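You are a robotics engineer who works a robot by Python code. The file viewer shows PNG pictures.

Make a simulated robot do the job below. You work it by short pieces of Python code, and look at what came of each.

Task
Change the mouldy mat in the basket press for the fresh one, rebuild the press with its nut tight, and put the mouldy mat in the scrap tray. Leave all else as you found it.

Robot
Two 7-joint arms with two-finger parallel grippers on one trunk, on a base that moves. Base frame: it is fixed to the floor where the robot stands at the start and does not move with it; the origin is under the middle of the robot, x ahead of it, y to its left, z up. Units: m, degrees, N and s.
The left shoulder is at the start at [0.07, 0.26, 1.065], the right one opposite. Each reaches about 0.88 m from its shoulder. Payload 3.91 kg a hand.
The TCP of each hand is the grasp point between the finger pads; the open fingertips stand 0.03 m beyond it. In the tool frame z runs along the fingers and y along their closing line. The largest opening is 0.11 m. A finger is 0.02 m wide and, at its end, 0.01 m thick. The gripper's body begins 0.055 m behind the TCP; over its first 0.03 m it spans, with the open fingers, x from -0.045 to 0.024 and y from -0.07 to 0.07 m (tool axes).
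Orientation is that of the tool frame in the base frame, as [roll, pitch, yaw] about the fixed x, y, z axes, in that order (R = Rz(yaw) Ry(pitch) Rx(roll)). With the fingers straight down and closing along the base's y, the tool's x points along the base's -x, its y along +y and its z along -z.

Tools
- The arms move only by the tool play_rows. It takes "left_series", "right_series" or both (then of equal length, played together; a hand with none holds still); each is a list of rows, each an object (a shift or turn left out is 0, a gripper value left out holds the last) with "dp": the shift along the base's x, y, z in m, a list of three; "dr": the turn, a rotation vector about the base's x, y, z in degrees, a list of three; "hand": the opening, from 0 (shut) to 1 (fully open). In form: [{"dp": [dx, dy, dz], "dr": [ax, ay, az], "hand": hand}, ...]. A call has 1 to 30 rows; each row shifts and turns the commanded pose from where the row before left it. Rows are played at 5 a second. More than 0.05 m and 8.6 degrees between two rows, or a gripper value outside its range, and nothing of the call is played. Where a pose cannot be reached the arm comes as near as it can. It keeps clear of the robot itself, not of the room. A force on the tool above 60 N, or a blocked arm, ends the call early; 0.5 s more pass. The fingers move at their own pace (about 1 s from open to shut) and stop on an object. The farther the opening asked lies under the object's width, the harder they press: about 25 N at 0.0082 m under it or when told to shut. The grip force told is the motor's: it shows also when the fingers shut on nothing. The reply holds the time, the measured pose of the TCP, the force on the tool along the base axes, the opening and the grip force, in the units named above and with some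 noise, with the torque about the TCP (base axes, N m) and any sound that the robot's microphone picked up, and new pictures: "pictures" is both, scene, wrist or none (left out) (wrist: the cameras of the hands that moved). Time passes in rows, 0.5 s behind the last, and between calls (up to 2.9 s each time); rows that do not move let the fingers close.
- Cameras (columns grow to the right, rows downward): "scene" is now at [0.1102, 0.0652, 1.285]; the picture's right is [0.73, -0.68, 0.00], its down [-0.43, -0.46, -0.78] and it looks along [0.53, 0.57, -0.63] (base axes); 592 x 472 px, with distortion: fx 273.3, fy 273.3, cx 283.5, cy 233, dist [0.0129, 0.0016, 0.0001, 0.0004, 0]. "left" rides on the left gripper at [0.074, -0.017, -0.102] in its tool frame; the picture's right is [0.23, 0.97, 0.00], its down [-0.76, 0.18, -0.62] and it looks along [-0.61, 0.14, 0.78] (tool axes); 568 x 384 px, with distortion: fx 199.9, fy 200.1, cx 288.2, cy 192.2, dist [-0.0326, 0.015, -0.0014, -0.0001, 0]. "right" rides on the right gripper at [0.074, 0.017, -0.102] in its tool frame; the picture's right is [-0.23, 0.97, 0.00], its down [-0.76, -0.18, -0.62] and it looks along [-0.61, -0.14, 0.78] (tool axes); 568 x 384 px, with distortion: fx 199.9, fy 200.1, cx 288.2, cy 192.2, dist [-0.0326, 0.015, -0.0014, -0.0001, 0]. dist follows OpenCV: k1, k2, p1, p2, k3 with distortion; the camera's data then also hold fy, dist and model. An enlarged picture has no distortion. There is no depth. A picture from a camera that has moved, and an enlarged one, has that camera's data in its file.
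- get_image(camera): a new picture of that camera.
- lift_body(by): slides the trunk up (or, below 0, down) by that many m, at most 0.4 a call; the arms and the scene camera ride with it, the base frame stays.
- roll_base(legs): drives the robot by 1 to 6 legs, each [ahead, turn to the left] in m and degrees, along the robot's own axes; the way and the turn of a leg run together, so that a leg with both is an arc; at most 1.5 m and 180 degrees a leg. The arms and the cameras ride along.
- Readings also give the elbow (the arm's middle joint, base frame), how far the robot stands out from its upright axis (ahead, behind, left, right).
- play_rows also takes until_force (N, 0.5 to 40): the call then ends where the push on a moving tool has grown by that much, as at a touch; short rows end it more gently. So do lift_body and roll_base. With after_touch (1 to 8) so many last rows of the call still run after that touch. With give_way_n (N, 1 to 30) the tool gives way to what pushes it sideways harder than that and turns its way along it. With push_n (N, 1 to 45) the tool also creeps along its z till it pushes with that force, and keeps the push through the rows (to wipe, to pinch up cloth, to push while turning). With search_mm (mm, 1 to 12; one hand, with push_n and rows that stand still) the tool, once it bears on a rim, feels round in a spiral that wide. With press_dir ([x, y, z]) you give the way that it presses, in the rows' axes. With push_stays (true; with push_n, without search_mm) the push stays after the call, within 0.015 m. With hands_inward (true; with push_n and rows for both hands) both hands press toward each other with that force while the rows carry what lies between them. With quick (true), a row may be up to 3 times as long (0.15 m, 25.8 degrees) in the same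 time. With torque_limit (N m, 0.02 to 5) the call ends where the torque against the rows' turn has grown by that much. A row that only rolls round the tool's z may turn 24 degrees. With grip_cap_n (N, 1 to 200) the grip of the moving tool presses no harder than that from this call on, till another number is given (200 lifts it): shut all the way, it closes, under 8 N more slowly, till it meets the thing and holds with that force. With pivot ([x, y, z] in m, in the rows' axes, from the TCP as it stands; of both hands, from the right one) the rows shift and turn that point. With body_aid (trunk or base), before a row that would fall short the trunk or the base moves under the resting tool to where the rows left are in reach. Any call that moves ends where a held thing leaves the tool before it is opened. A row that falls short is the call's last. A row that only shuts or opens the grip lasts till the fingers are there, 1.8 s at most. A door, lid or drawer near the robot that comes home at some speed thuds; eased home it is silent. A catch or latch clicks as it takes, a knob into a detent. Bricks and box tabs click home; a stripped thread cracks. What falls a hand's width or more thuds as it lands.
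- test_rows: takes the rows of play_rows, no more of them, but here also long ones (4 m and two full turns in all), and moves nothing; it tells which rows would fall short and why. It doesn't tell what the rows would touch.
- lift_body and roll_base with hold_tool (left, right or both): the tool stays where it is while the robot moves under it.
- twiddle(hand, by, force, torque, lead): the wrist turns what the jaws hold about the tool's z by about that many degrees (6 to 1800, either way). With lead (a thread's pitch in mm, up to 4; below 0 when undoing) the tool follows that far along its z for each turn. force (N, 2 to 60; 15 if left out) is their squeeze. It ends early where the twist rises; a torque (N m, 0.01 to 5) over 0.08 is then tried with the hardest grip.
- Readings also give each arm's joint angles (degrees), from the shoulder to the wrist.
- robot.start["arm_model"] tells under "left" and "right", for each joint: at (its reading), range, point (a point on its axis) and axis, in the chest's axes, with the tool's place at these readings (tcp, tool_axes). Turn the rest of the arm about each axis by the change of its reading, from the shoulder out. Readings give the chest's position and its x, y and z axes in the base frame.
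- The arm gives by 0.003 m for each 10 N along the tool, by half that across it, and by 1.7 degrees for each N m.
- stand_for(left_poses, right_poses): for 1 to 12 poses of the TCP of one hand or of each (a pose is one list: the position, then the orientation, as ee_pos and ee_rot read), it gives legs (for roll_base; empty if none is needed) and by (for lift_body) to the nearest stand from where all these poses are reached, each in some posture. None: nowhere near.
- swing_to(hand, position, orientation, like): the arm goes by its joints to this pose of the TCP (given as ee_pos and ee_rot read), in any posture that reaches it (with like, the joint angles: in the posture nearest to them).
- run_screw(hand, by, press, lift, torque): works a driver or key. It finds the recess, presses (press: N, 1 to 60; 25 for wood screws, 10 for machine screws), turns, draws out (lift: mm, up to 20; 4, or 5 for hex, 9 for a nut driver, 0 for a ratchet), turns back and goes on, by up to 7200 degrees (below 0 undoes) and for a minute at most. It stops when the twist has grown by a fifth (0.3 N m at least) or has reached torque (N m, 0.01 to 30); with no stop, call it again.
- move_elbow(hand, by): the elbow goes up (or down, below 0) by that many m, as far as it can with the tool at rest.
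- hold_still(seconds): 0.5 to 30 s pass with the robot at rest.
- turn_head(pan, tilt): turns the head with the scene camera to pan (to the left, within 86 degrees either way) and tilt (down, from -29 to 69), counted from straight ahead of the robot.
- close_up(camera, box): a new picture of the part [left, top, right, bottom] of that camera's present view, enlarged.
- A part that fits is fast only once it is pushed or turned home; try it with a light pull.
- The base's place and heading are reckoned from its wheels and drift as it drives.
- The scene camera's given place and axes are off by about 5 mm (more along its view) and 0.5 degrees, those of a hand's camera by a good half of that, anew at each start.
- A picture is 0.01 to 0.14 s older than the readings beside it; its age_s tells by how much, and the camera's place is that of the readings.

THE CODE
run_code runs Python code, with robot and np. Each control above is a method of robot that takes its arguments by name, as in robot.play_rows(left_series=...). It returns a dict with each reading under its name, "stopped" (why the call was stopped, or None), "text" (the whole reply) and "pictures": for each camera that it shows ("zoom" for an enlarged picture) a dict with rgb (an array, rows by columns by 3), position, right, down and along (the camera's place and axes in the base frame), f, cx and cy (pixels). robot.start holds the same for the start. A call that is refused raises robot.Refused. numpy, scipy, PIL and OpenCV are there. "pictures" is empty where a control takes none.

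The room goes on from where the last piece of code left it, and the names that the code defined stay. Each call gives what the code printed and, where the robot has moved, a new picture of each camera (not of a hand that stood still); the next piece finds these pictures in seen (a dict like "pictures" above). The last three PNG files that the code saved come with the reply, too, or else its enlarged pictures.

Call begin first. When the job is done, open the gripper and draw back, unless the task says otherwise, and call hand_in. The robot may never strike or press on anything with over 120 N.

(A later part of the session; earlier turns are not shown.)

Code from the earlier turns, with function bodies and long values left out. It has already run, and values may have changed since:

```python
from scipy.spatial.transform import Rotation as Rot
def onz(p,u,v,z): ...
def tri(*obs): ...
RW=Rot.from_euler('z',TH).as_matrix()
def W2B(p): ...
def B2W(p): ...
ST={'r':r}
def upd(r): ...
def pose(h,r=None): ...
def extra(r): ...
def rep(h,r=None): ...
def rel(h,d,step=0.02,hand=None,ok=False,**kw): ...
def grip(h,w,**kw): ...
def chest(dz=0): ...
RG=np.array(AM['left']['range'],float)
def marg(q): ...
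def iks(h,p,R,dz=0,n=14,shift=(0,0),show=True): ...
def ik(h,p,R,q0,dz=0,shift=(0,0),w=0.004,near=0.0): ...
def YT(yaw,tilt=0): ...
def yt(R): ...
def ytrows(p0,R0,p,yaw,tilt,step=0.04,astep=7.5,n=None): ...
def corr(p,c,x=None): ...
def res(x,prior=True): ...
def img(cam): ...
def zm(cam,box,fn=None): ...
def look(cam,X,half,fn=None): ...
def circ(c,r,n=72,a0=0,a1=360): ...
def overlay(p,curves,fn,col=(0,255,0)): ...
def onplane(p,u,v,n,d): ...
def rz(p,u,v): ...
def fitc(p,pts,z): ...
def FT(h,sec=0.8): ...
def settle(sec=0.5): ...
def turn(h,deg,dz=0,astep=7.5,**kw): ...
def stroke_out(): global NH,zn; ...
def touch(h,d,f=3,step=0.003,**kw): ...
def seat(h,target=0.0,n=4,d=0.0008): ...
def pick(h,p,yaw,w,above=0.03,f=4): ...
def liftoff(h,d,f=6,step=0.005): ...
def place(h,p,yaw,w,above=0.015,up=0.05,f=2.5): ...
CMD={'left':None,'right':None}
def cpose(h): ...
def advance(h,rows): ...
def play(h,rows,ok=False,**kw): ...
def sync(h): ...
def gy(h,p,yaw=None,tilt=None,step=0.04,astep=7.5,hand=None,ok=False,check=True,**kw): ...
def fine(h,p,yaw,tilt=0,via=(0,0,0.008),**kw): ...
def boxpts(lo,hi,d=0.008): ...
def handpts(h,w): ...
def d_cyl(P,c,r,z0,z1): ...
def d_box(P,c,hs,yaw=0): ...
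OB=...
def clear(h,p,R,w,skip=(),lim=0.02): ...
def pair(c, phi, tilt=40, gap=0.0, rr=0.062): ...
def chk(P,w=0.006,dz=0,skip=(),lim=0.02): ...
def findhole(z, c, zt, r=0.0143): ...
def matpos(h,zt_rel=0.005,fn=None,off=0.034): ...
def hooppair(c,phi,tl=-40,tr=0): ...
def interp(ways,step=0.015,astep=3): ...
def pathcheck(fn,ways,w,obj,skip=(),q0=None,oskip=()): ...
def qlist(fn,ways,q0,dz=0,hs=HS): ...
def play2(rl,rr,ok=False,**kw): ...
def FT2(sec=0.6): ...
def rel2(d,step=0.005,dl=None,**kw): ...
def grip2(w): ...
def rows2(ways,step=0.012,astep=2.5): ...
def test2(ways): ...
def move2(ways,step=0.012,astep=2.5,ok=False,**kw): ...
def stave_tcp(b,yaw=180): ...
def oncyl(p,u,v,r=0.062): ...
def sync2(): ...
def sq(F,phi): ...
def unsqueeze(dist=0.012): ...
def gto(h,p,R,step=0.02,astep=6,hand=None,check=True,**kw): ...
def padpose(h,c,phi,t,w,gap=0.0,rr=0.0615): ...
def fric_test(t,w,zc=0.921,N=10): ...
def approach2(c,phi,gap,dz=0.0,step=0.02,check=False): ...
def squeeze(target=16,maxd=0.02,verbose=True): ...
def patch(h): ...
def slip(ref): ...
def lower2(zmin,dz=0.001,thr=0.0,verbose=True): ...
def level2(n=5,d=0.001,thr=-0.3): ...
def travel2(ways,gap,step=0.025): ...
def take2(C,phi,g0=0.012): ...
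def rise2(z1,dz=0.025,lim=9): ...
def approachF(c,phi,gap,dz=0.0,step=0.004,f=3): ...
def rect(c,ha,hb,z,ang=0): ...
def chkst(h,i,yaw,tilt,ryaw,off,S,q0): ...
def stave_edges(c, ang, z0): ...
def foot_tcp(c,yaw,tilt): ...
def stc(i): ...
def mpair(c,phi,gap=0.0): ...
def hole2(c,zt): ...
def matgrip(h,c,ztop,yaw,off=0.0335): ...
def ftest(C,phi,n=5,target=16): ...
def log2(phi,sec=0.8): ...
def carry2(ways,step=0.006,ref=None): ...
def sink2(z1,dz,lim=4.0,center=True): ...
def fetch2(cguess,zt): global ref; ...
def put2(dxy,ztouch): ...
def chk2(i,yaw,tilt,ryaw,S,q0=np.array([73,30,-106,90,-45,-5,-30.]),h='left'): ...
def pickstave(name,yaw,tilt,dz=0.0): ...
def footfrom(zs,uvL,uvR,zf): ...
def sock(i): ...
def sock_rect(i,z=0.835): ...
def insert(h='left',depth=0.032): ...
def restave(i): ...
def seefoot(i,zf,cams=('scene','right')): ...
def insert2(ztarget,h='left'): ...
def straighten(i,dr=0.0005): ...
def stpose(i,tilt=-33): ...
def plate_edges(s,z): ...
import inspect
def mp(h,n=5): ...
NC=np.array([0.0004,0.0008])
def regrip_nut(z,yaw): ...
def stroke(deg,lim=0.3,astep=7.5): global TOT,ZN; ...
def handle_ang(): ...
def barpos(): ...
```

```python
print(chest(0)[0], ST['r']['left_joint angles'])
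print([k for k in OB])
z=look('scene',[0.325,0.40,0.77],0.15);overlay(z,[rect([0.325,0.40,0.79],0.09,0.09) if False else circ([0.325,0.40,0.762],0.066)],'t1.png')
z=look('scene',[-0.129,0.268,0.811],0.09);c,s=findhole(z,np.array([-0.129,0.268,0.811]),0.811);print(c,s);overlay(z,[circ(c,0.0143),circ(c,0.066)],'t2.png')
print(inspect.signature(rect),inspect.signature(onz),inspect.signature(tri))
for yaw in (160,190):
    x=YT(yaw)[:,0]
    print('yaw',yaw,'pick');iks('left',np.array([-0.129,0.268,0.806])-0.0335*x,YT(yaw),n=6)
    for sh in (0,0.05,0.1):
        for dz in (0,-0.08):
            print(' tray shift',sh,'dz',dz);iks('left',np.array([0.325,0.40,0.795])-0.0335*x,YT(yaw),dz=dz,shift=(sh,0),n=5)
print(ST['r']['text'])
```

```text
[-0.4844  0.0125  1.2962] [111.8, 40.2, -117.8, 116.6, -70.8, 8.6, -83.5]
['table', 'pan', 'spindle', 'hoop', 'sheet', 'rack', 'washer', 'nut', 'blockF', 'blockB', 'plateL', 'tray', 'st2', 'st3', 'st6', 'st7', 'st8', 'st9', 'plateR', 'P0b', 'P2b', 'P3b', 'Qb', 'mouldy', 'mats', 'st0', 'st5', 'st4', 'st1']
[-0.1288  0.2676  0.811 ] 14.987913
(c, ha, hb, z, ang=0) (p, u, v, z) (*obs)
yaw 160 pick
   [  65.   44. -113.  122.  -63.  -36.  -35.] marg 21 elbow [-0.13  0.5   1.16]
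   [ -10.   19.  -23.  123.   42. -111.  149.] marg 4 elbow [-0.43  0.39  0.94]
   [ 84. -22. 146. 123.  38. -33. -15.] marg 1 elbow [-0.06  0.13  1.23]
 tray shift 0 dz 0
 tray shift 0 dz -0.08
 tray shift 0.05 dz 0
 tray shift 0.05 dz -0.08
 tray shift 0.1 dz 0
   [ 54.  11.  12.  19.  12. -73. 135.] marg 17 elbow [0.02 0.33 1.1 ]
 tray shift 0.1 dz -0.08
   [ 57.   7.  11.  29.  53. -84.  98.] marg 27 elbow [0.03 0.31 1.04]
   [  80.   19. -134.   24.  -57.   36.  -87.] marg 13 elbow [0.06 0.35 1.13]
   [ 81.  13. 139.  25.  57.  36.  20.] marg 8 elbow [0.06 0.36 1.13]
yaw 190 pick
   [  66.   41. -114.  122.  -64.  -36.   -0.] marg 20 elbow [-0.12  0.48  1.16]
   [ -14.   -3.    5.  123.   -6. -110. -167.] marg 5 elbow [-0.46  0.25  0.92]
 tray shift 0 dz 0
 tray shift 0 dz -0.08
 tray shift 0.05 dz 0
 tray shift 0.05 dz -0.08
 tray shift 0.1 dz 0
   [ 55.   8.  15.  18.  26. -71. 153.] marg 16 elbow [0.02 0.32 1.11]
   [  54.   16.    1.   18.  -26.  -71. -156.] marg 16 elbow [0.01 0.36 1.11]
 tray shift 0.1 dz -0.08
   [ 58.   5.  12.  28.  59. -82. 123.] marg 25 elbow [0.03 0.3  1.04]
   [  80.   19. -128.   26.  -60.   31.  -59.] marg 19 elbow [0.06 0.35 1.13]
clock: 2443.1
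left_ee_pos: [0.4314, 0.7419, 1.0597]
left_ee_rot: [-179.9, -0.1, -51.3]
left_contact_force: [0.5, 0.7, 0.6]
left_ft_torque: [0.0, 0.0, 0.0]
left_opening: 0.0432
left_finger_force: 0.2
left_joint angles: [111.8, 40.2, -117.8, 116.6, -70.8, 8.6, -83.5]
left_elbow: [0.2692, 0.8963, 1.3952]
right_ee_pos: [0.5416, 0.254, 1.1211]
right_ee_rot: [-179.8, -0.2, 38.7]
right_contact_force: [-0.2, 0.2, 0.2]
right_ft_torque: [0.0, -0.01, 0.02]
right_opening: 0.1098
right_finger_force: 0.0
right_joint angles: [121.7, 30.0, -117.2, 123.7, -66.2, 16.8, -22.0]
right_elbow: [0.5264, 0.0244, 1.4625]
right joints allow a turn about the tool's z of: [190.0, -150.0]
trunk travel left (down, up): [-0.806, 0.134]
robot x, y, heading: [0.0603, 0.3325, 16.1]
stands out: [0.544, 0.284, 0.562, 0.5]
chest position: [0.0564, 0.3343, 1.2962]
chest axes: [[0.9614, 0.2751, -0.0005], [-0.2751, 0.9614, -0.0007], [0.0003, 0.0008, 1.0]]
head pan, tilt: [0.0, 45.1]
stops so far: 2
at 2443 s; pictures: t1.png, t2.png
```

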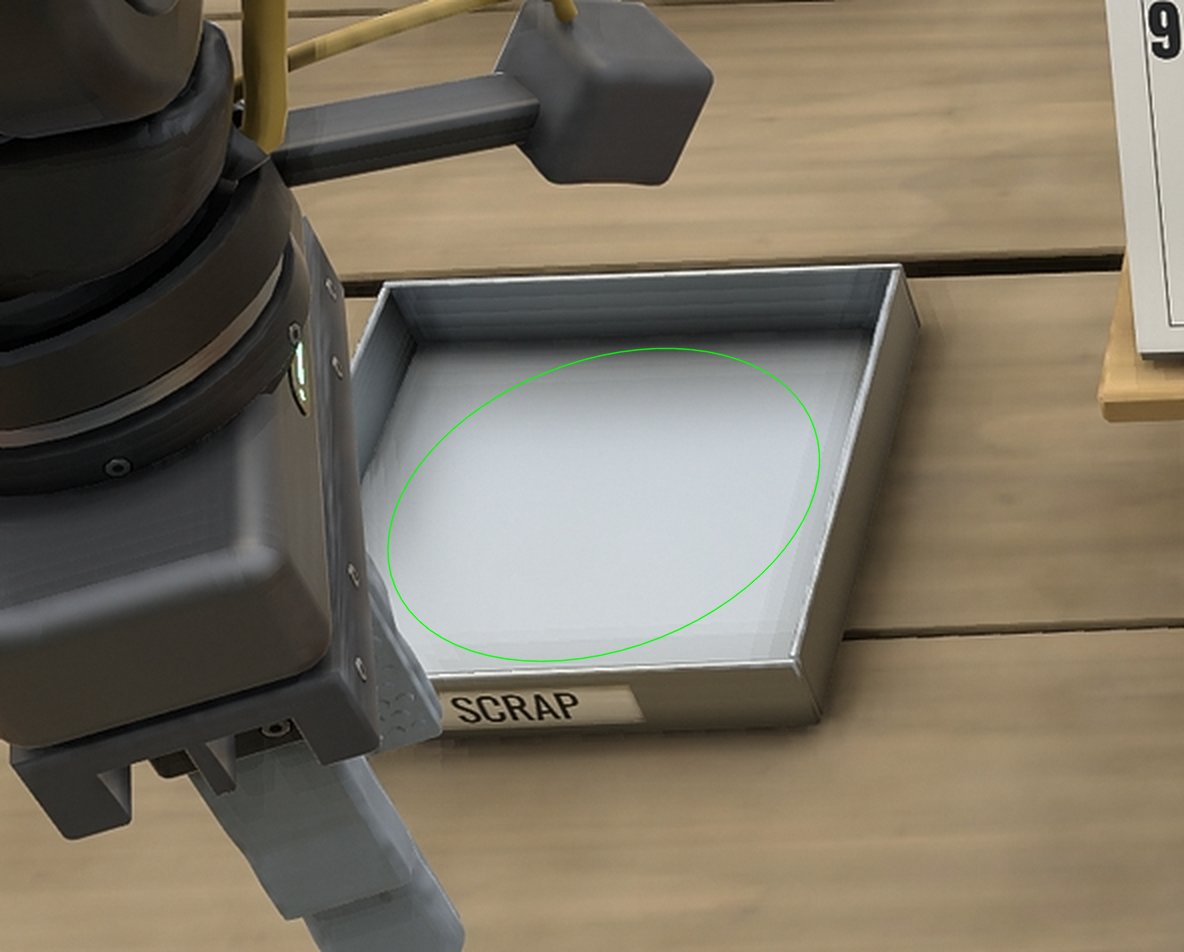

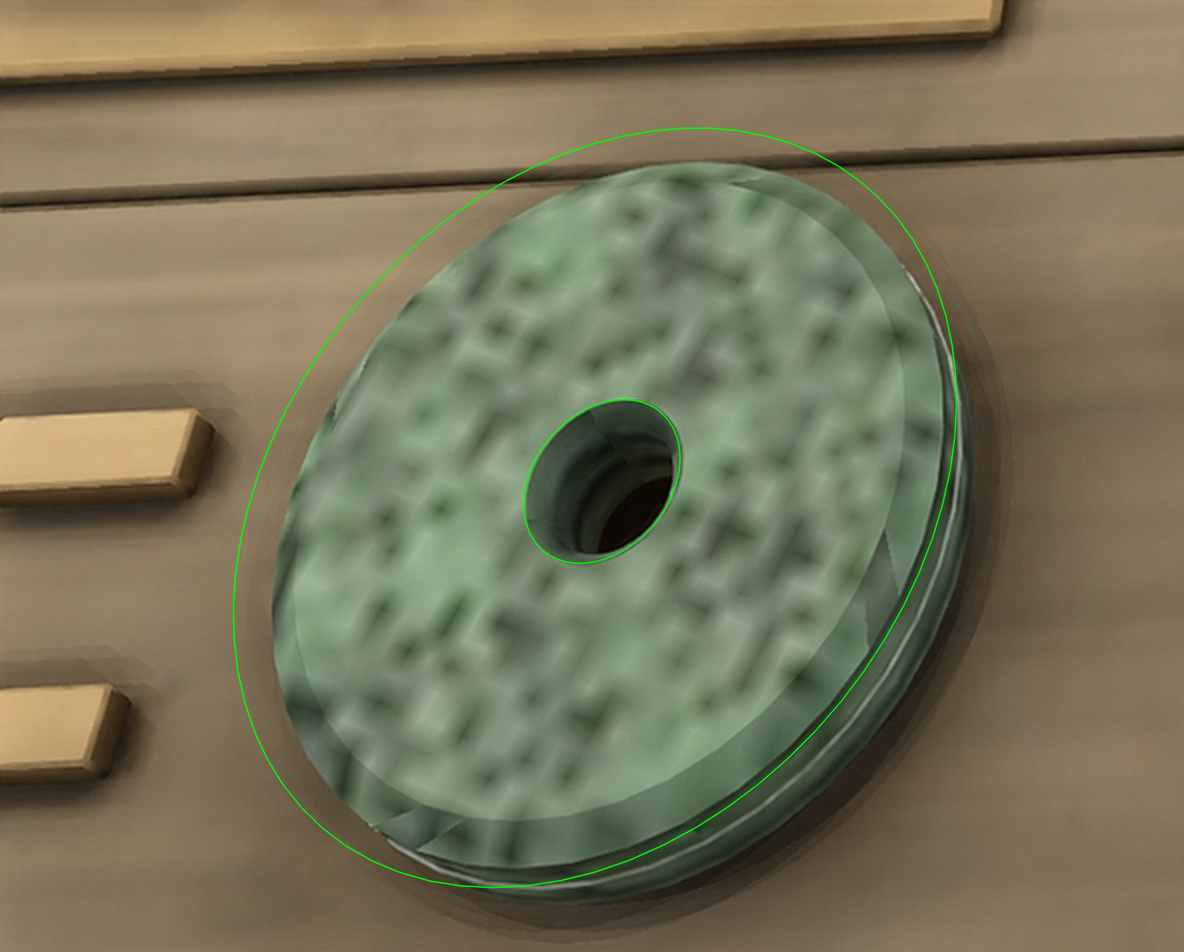

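```python
c0,C0=chest(0);axis=np.array([c0[0],c0[1],0]);print(axis,np.degrees(np.arctan2(C0[1,0],C0[0,0])))
def virt(p,R,turn_,fw=0):
    # target as seen from the present stand, if the robot had gone fw ahead and turned left by turn_
    Q=Rot.from_euler('z',-turn_,degrees=True).as_matrix()
    return axis+Q@(np.array(p)-axis-fw*C0[:,0]*[1,1,0]),Q@R
qp=[65,44,-113,122,-63,-36,-35]
for turn_,fw in((-30,0),(-40,0),(-20,0.06),(-30,0.05),(0,0.13)):
    for yaw in(160,):
        x=YT(yaw)[:,0];s='turn %d fw %.2f yaw %d:'%(turn_,fw,yaw)
        for name,P,dzs in(('pick',np.array([-0.129,0.268,0.806])-0.045*x,(0,0.06,0.12)),('tray',np.array([0.325,0.40,0.795])-0.0335*x,(0,-0.08,-0.16))):
            for dz in dzs:
                p,R=virt(P,YT(yaw),turn_,fw);q,e=ik('left',p,R,qp,dz)
                s+='\n    %s dz %.2f e %.4f marg %.0f %s'%(name,dz,e,marg(q),q.round(0))
        print(s)
print(RG)
def bp(p,R): return list(W2B(p))+list(Rot.from_matrix(RW@R).as_euler('xyz',degrees=True))
x=YT(160)[:,0]
print(robot.stand_for(left_poses=[bp(np.array([0.325,0.40,0.795])-0.0335*x,YT(160)),bp(np.array([0.325,0.40,0.85])-0.0335*x,YT(160)),bp(np.array([-0.129,0.268,0.806])-0.045*x,YT(160))])['text'])
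```

```text
[-0.4844  0.0125  0.    ] -2.531780232071779
turn -30 fw 0.00 yaw 160:
    pick dz 0.00 e 0.0001 marg 10 [ -2.  78. -69. 134. -31. -52. -56.]
    pick dz 0.06 e 0.0000 marg 21 [ -5.  72. -69. 123. -23. -49. -66.]
    pick dz 0.12 e 0.0000 marg 33 [ -5.  65. -71. 111. -17. -45. -73.]
    tray dz 0.00 e 0.0030 marg 1 [  57.   47. -146.   10.  -13.   56.  -54.]
    tray dz -0.08 e 0.0003 marg 17 [  74.   54. -130.   23.  -52.   41.  -90.]
    tray dz -0.16 e 0.0001 marg 15 [  88.   60. -124.   31.  -69.   29. -100.]
turn -40 fw 0.00 yaw 160:
    pick dz 0.00 e 0.0001 marg 11 [-14.  82. -83. 133.  10. -50. -76.]
    pick dz 0.06 e 0.0000 marg 22 [-13.  75. -81. 122.   5. -47. -74.]
    pick dz 0.12 e 0.0000 marg 34 [-12.  67. -79. 110.   3. -42. -73.]
    tray dz 0.00 e 0.0003 marg 18 [  50.   61. -126.   20.  -26.   48.  -71.]
    tray dz -0.08 e 0.0001 marg 26 [  64.   71. -108.   30.  -58.   31.  -98.]
    tray dz -0.16 e 0.0001 marg 13 [  86.   78. -114.   39.  -71.   21. -103.]
turn -20 fw 0.06 yaw 160:
    pick dz 0.00 e 0.0001 marg 7 [ 19.  69. -86. 137. -48. -59. -45.]
    pick dz 0.06 e 0.0000 marg 19 [ -2.  65. -67. 125. -36. -57. -67.]
    pick dz 0.12 e 0.0000 marg 31 [ -3.  60. -70. 113. -24. -52. -79.]
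    tray dz 0.00 e 0.0002 marg 22 [  67.   42. -121.   24.  -50.   32.  -89.]
    tray dz -0.08 e 0.0000 marg 21 [  77.   53. -110.   42.  -63.   16.  -93.]
    tray dz -0.16 e 0.0000 marg 15 [  92.   58. -118.   54.  -69.   16.  -89.]
turn -30 fw 0.05 yaw 160:
    pick dz 0.00 e 0.0001 marg 8 [ -9.  77. -76. 136.  -8. -59. -73.]
    pick dz 0.06 e 0.0000 marg 19 [ -9.  70. -76. 125.  -6. -55. -77.]
    pick dz 0.12 e 0.0000 marg 31 [ -9.  63. -76. 113.  -5. -49. -80.]
    tray dz 0.00 e 0.0000 marg 30 [  58.   59. -101.   32.  -53.   22.  -95.]
    tray dz -0.08 e 0.0000 marg 22 [  72.   70. -103.   50.  -62.   14.  -93.]
    tray dz -0.16 e 0.0001 marg 13 [  92.   74. -115.   58.  -71.   12.  -91.]
turn 0 fw 0.13 yaw 160:
    pick dz 0.00 e 0.0002 marg 7 [  55.   43. -123.  137.  -65.  -59.  -18.]
    pick dz 0.06 e 0.0001 marg 19 [ 30.  51. -96. 125. -57. -59. -51.]
    pick dz 0.12 e 0.0000 marg 32 [  8.  50. -73. 112. -43. -58. -81.]
    tray dz 0.00 e 0.0004 marg 16 [  71.   19. -131.   22.  -50.   32.  -86.]
    tray dz -0.08 e 0.0000 marg 19 [  81.   29. -114.   41.  -65.   15.  -91.]
    tray dz -0.16 e 0.0000 marg 17 [  92.   33. -120.   54.  -67.   18.  -83.]
[[ -66.  170.]
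 [ -23.  147.]
 [-147.  147.]
 [   2.  144.]
 [ -84.   84.]
 [-115.  115.]
 [-172.  172.]]
legs: [[0.3, 0.0]]
by: 0.0
at 2443 s; pictures: scene
```

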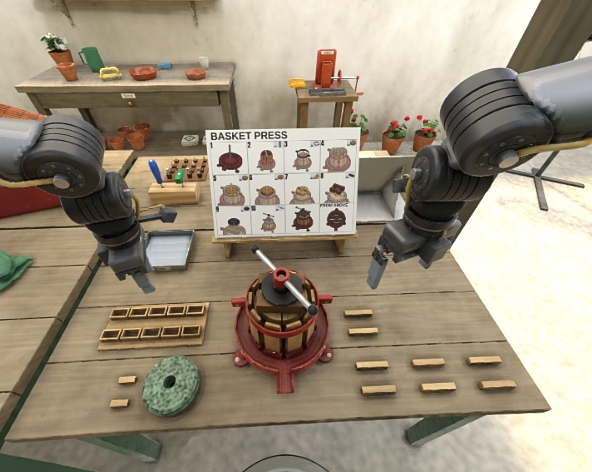

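```python
r=upd(robot.turn_head(pan=0,tilt=69))
p=img('scene')
from PIL import Image
Image.fromarray(p['rgb']).resize((1184,944),Image.LANCZOS).save('d1.png')
p=img('left');Image.fromarray(p['rgb']).resize((1136,768),Image.LANCZOS).save('d2.png')
p=img('right');Image.fromarray(p['rgb']).resize((1136,768),Image.LANCZOS).save('d3.png')
```

```text
at 2444 s; pictures: scene, d1.png, d2.png, d3.png
```

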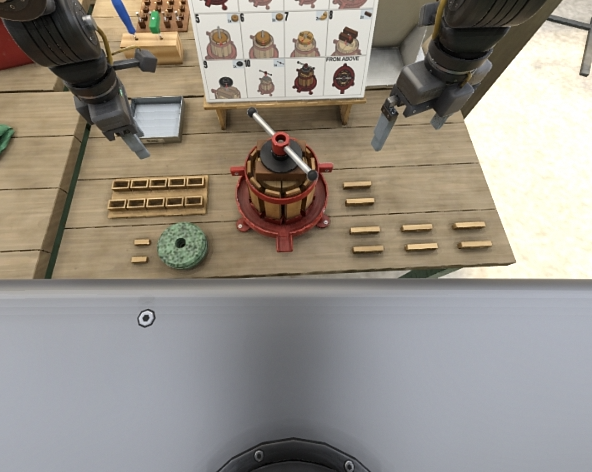

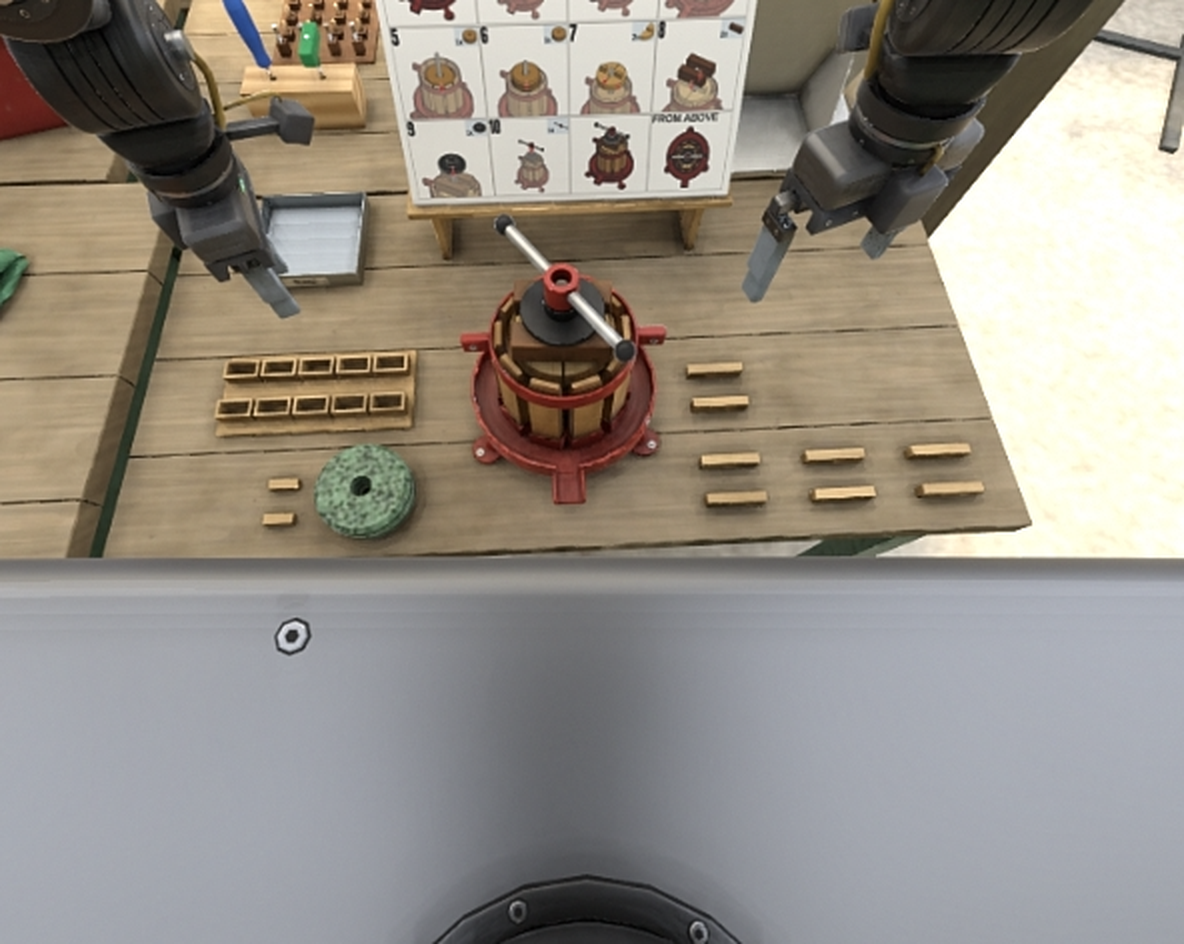

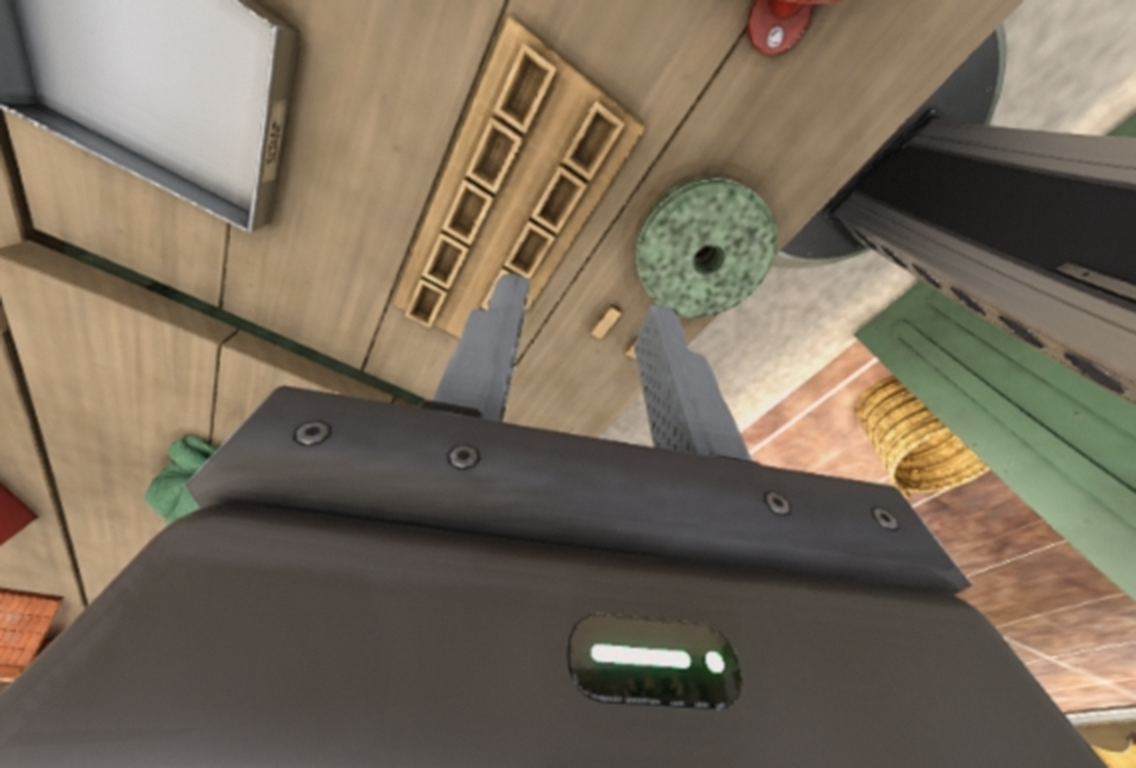

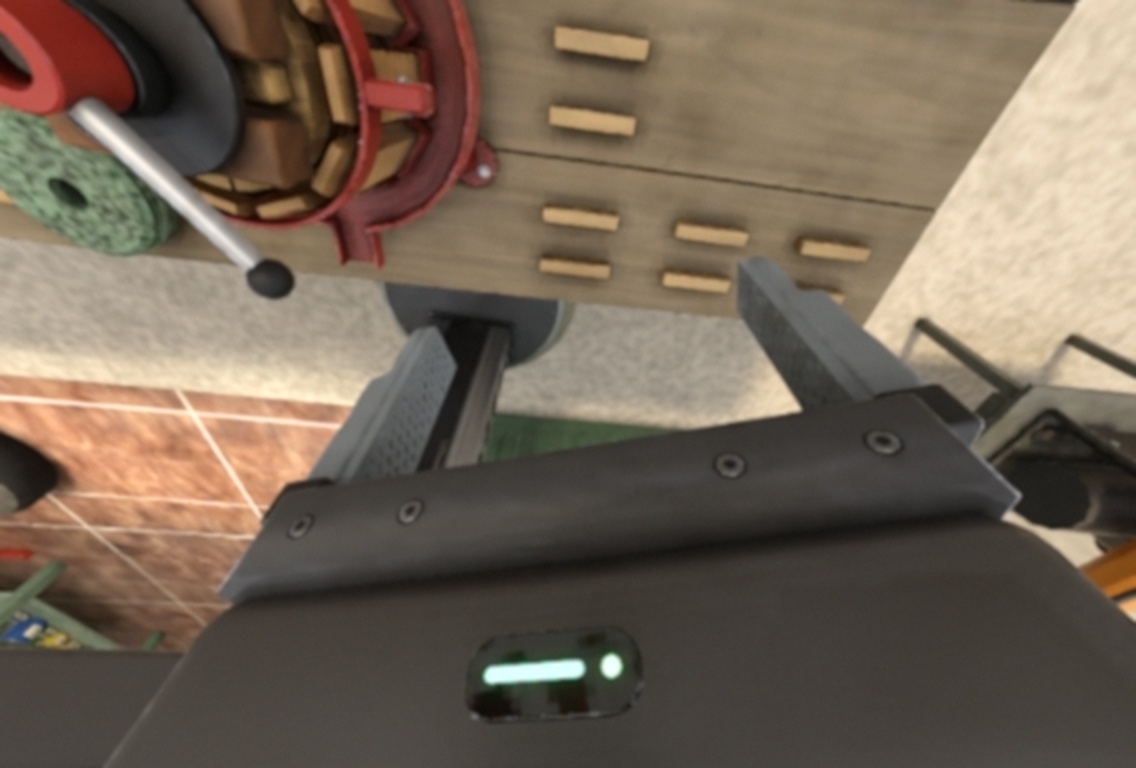

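```python
r=upd(robot.turn_head(pan=0,tilt=50))
z=zm('scene',[100,300,500,471])
overlay(z,[circ([axis[0],axis[1],0.0],0.284),circ([axis[0]+0.07,axis[1],0.0],0.284),circ([axis[0]+0.07,axis[1],0.25],0.284)],'d1.png')
```

```text
at 2446 s; pictures: scene, d1.png
```

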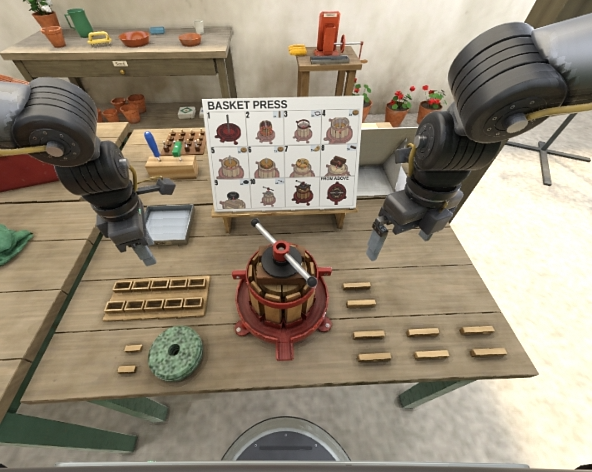

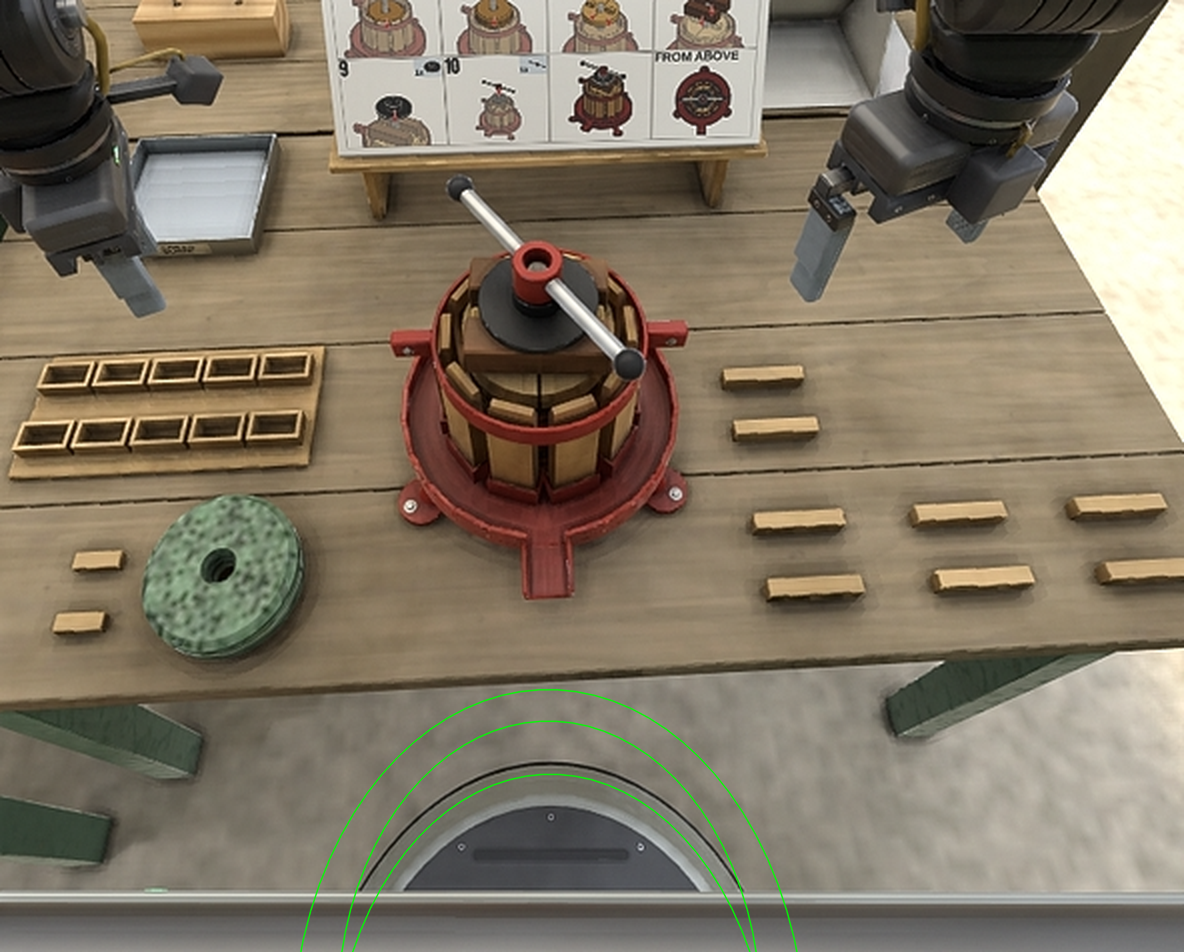

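```python
gy('left',[-0.05,0.33,1.06],160,0);rep('left')
r=upd(robot.roll_base(legs=[[0.07,0],[0,-20]],hold_tool='left'));print(r['stopped']);print(extra(r))
CMD['left']=CMD['right']=None;sync2()
r=upd(robot.turn_head(pan=35,tilt=50))
rep('left');rep('right');print(chest(0)[0])
```

```text
left p [-0.0477  0.3292  1.0599] z [ 0.001  0.002 -1.   ] y [-0.339 -0.941 -0.002] F [ 0.6 -0.1 -0.7] T [0.01 0.03 0.01] open 0.0432 grip 0.1 q [113.3, 51.0, -117.3, 127.0, -74.3, 6.1, -33.7] left joints allow a turn about the tool's z of: [130.0, -200.0]
None
['cut short: leg 2']
left p [-0.0467  0.3292  1.0588] z [ 0.004  0.002 -1.   ] y [-0.342 -0.94  -0.003] F [-0.5  0.4  1.2] T [-0.02  0.01 -0.01] open 0.0432 grip 0.1 q [117.8, 56.2, -120.7, 143.7, -73.9, 3.1, -22.4]
right p [ 0.0155 -0.2301  1.1201] z [ 0.004 -0.002 -1.   ] y [ 0.324 -0.946  0.003] F [ 1.  -0.3 -0.1] T [ 0.    0.01 -0.01] open 0.1098 grip 0.1 q [121.7, 29.7, -117.2, 123.6, -66.6, 16.9, -21.6]
[-0.4173  0.0102  1.2969]
at 2453 s; pictures: scene, right, left
```

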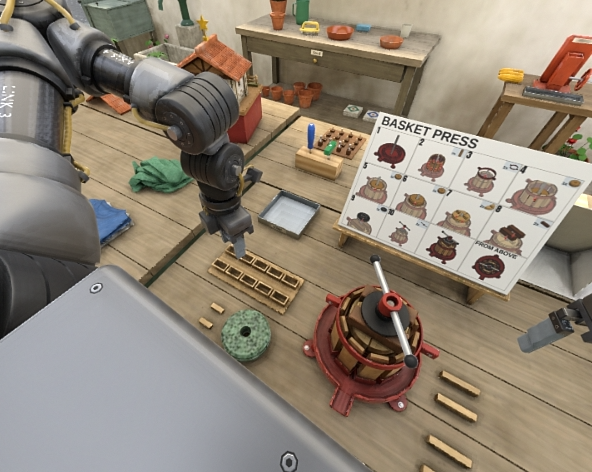

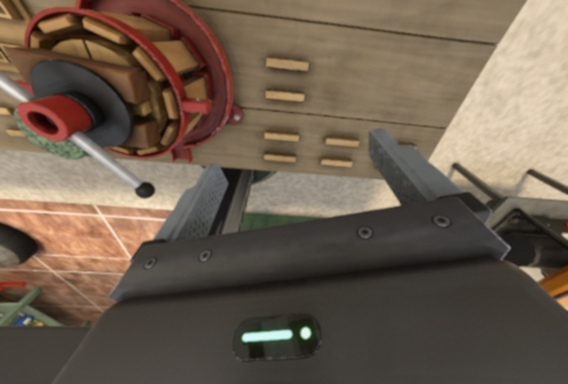

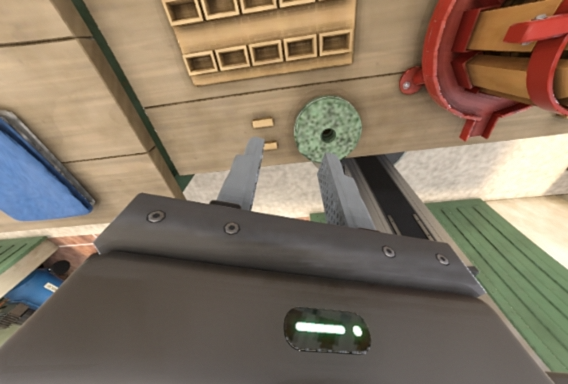

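```python
gy('left',[0.10,0.38,0.93],160,0);rep('left')
h0=np.degrees(np.arctan2(chest(0)[1][1,0],chest(0)[1][0,0]));print(h0)
r=upd(robot.roll_base(legs=[[0,float(-22.5-h0)]],hold_tool='left'));print(r['stopped']);print(extra(r))
CMD['left']=CMD['right']=None;sync2()
rep('left');rep('right');print(chest(0)[0],np.degrees(np.arctan2(chest(0)[1][1,0],chest(0)[1][0,0])))
```

```text
left p [0.0985 0.3823 0.9321] z [ 0.003  0.003 -1.   ] y [-0.342 -0.94  -0.003] F [-0.6 -0.3 -0.2] T [-0.   -0.01  0.01] open 0.0432 grip 0.0 q [94.7, 50.9, -120.8, 99.0, -62.8, -1.3, -59.3] left joints allow a turn about the tool's z of: [120.0, -230.0]
-3.714734851108818
None
[]
left p [0.0973 0.3848 0.9311] z [ 0.004 -0.005 -1.   ] y [-0.335 -0.942  0.003] F [-0.3 -0.9 -0.3] T [-0.01 -0.04 -0.03] open 0.0432 grip 0.1 q [96.5, 83.5, -120.9, 112.3, -66.7, -8.3, -60.5]
right p [-0.0834 -0.3535  1.1204] z [-0.002 -0.004 -1.   ] y [ 0.007 -1.     0.003] F [-0.3 -0.1  1.1] T [-0.01  0.    0.01] open 0.1098 grip 0.1 q [120.9, 29.8, -116.9, 123.5, -66.9, 16.4, -21.8]
[-0.4168  0.0093  1.3008] -22.175338867241344
at 2459 s; pictures: scene, right, left
```

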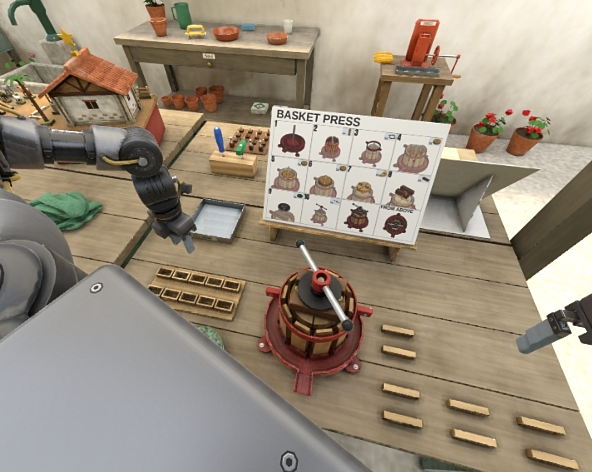

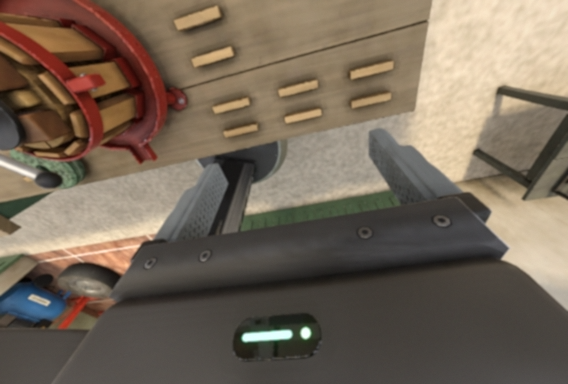

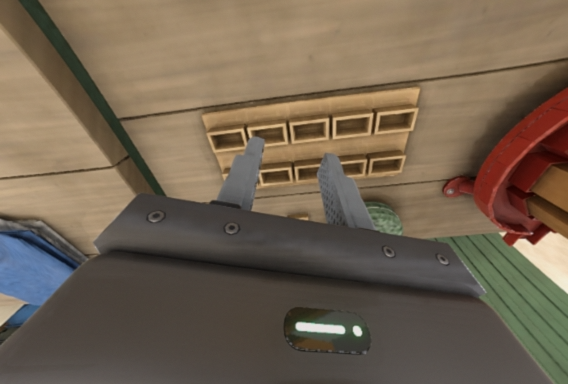

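```python
def tr(h,wps):
    p0,R0=cpose(h);rows=[]
    for p,yaw in wps:
        rows+=ytrows(p0,R0,np.array(p,float),yaw,0,n=max(2,28//len(wps)));p0=np.array(p,float);R0=YT(yaw)
    t=robot.test_rows(**{h+'_series':rows});return t['text']
for yaw in(160,190):
    x=YT(yaw)[:,0]
    T=np.array([0.325,0.40,0.795])-0.0335*x;M=np.array([-0.129,0.268,0.806])-0.045*x
    print(yaw,'tray',tr('left',[(T+[0,0,0.06],yaw),(T,yaw)])[:400])
    print(yaw,'mat',tr('left',[(M+[0,0,0.06],yaw),(M,yaw)])[:400])
    for dz in(0,0.04,0.08):
        for nm,P in(('M+.045',M+[0,0,0.045]),('M',M),('T+.06',T+[0,0,0.06]),('T',T)):
            q,e=ik('left',P,YT(yaw),ST['r']['left_joint angles'],dz);print('   ',dz,nm,q.round(0),'e %.4f marg %.0f'%(e,marg(q)))
z=look('scene',[0.325,0.40,0.77],0.15);overlay(z,[rect([0.325,0.40],0.09,0.09,0.79)],'t1.png')
```

```text
160 tray every row is in reach
160 mat left hand would fall short: row 12, 13, 14 (row 12: joint 3, 4 at its end (1 is at the shoulder); short by 0.022 m and 0.0 degrees; another posture of the arm reaches the last pose; with body_aid the robot looks for a place from which the rows are in reach)
    0 M+.045 [  64.   63. -145.  143.  -24.  -63.  -44.] e 0.0040 marg 1
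    0 M [ 15.  68. -84. 136. -47. -60. -48.] e 0.0001 marg 8
    0 T+.06 [  73.   52. -107.   41.  -62.   15.  -94.] e 0.0000 marg 22
    0 T [  66.   43. -116.   25.  -52.   27.  -92.] e 0.0001 marg 23
    0.04 M+.045 [ 18.  69. -87. 137. -48. -60. -45.] e 0.0001 marg 7
    0.04 M [ -1.  66. -68. 128. -38. -58. -63.] e 0.0000 marg 16
    0.04 T+.06 [  67.   47. -108.   30.  -57.   20.  -96.] e 0.0001 marg 27
    0.04 T [  61.   38. -136.   18.  -32.   42.  -72.] e 0.0005 marg 11
    0.08 M+.045 [  0.  66. -69. 129. -39. -59. -62.] e 0.0000 marg 15
    0.08 M [ -4.  62. -68. 120. -28. -56. -74.] e 0.0000 marg 24
    0.08 T+.06 [  64.   40. -126.   22.  -43.   35.  -84.] e 0.0003 marg 20
    0.08 T [  53.   34. -146.   10.  -13.   48.  -54.] e 0.0109 marg 1
190 tray every row is in reach
190 mat left hand would fall short: row 11, 12, 13, 14 (row 11: joint 3, 4 at its end (1 is at the shoulder); short by 0.018 m and 2.0 degrees; another posture of the arm reaches the last pose; with body_aid the robot looks for a place from which the rows are in reach)
    0 M+.045 [  65.   53. -146.  143.  -30.  -65.    1.] e 0.0094 marg 1
    0 M [  31.   62. -100.  137.  -55.  -63.   -1.] e 0.0002 marg 7
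    0 T+.06 [  73.   53. -106.   45.  -62.   12.  -61.] e 0.0000 marg 22
    0 T [  65.   44. -108.   28.  -56.   21.  -64.] e 0.0001 marg 26
    0.04 M+.045 [  34.   61. -103.  138.  -56.  -63.    2.] e 0.0002 marg 6
    0.04 M [  8.  62. -76. 129. -46. -61. -23.] e 0.0000 marg 15
    0.04 T+.06 [  67.   47. -104.   34.  -59.   15.  -65.] e 0.0000 marg 25
    0.04 T [  62.   37. -129.   20.  -39.   37.  -48.] e 0.0003 marg 18
    0.08 M+.045 [ 11.  62. -79. 130. -47. -61. -20.] e 0.0001 marg 14
    0.08 M [ -2.  59. -67. 121. -35. -59. -39.] e 0.0000 marg 23
    0.08 T+.06 [  64.   40. -118.   24.  -49.   29.  -58.] e 0.0002 marg 22
    0.08 T [  54.   33. -146.   11.  -15.   47.  -24.] e 0.0064 marg 1
at 2459 s; pictures: scene, t1.png
```

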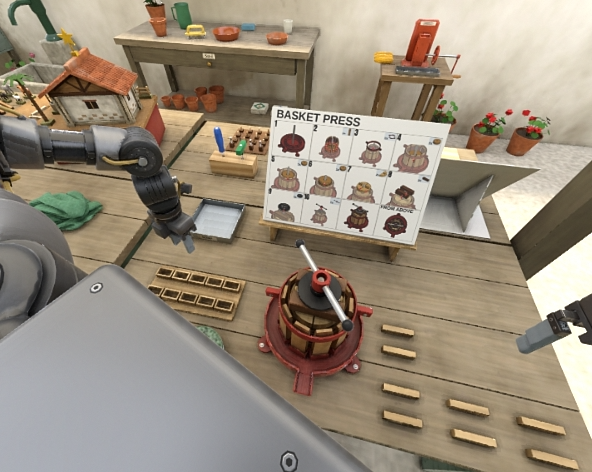

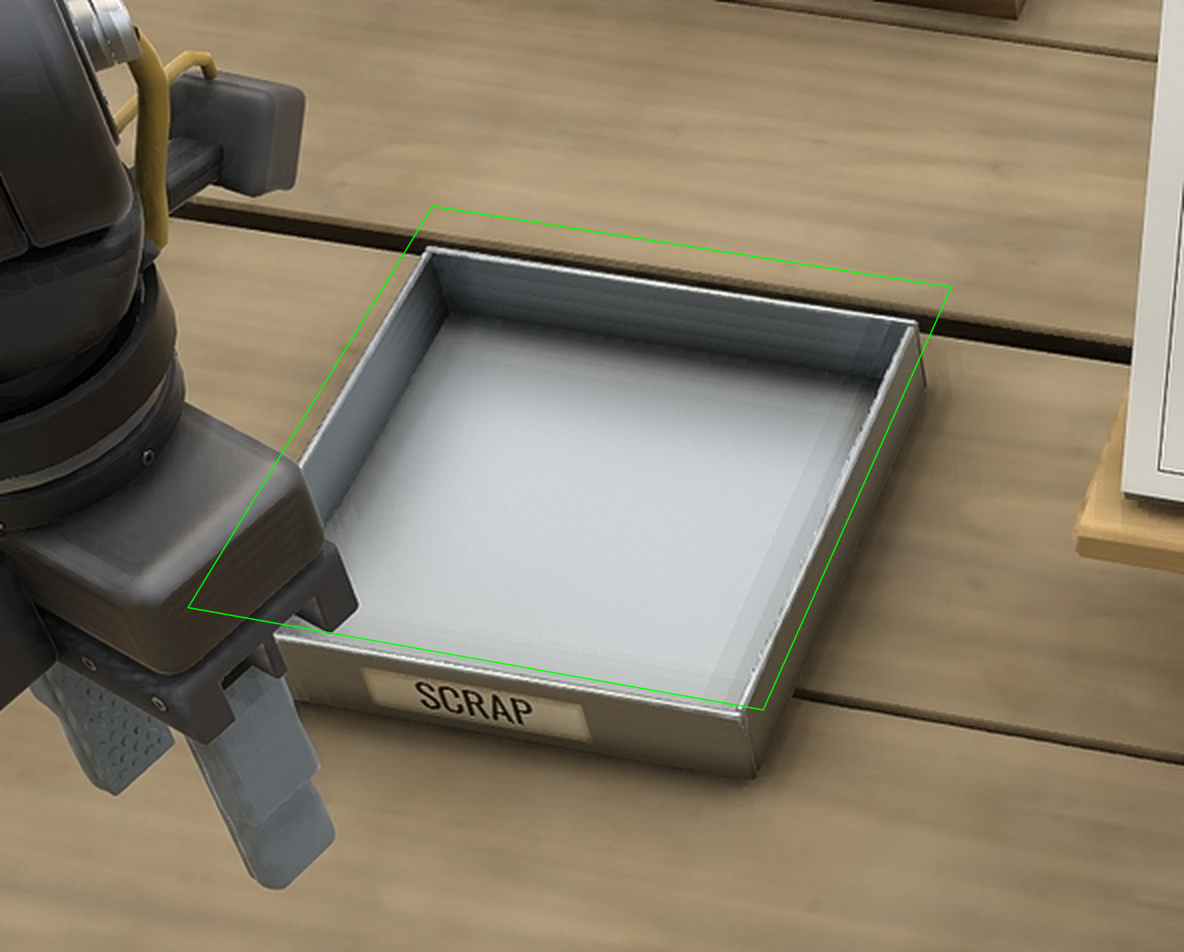

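```python
b1=onz(z,757,778,0.759);b2=onz(z,926,385,0.759);print(b1,b2)
for zt in(0.785,0.789,0.793):
    print(zt,[onz(z,u,v,zt).round(4)[:2] for u,v in((745,713),(917,323),(428,248))])
r=upd(robot.lift_body(by=0.05));CMD['left']=CMD['right']=None;sync2();rep('left')
r=upd(robot.move_elbow(hand='left',by=-0.12));CMD['left']=CMD['right']=None;sync2();rep('left');print(B2W(r['left_elbow']))
for yaw in(160,190):
    x=YT(yaw)[:,0]
    T=np.array([0.318,0.40,0.795])-0.0335*x;M=np.array([-0.129,0.268,0.806])-0.045*x
    print(yaw,'tray',tr('left',[(T+[0,0,0.06],yaw),(T,yaw)])[:400])
    print(yaw,'mat',tr('left',[(M+[0,0,0.053],yaw),(M,yaw)])[:400])
```

```text
[0.2326 0.3158 0.759 ] [0.3992 0.3169 0.759 ]
0.785 [array([0.2363, 0.3167]), array([0.4014, 0.3176]), array([0.4004, 0.4864])]
0.789 [array([0.2334, 0.315 ]), array([0.3976, 0.3159]), array([0.3966, 0.4837])]
0.793 [array([0.2305, 0.3133]), array([0.3938, 0.3142]), array([0.3927, 0.4811])]
left p [0.0975 0.3843 0.9811] z [ 0.004 -0.005 -1.   ] y [-0.335 -0.942  0.003] F [-0.5  0.5 -0.8] T [ 0.03 -0.    0.01] open 0.0432 grip 0.1 q [97.2, 83.6, -121.4, 112.5, -66.9, -8.2, -60.4]
left p [0.0975 0.3835 0.9815] z [ 0.004 -0.005 -1.   ] y [-0.335 -0.942  0.003] F [ 0.2  0.2 -0.7] T [0.   0.01 0.03] open 0.0432 grip 0.0 q [21.1, 80.9, -33.5, 111.2, -81.5, -12.3, -62.9]
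[-0.0652  0.5465  1.2876]
160 tray every row is in reach
160 mat every row is in reach
190 tray every row is in reach
190 mat every row is in reach
at 2464 s; pictures: scene, right, left
```

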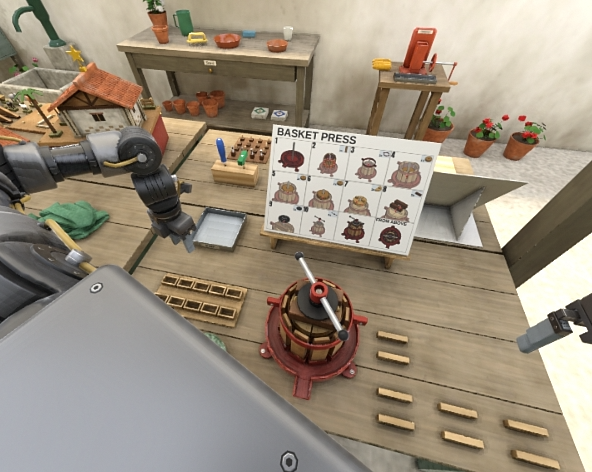

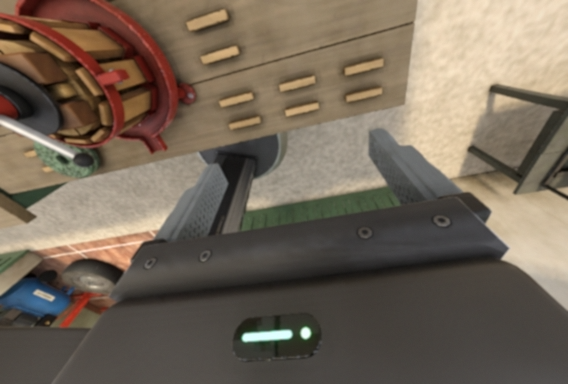

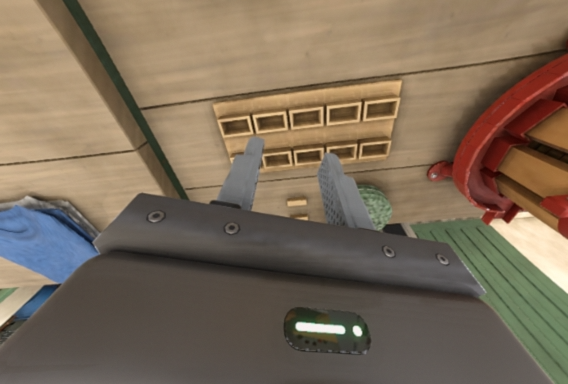

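```python
TRC=np.array([0.3155,0.400])
x=YT(160)[:,0];cM=np.array([-0.129,0.268,0.811])
gy('left',[0.0,0.32,0.90],160,0,hand=0.11)
fine('left',cM-0.045*x+[0,0,0.045],160,0);rep('left');print(B2W(ST['r']['left_elbow']))
z=look('left',cM,0.035);c,s=findhole(z,cM,0.811);print(c,s);overlay(z,[circ(c,0.0143)],'m1.png')
z=look('left',cM,0.10);overlay(z,[circ(c,0.0143),circ(c-[0,0,0.018],0.0635)],'m2.png')
```

```text
left p [-0.1708  0.2838  0.8558] z [-0.002  0.001 -1.   ] y [-0.342 -0.94   0.   ] F [ 1.5 -0.2  0.8] T [0.01 0.02 0.  ] open 0.1102 grip 0.0 q [-5.6, 64.6, -53.8, 137.2, -64.1, -59.9, -43.7] left joints allow a turn about the tool's z of: [130.0, -220.0]
[-0.1286  0.5309  1.1641]
[-0.1302  0.268   0.811 ] 13.598645
at 2469 s; pictures: scene, left, m1.png, m2.png
```

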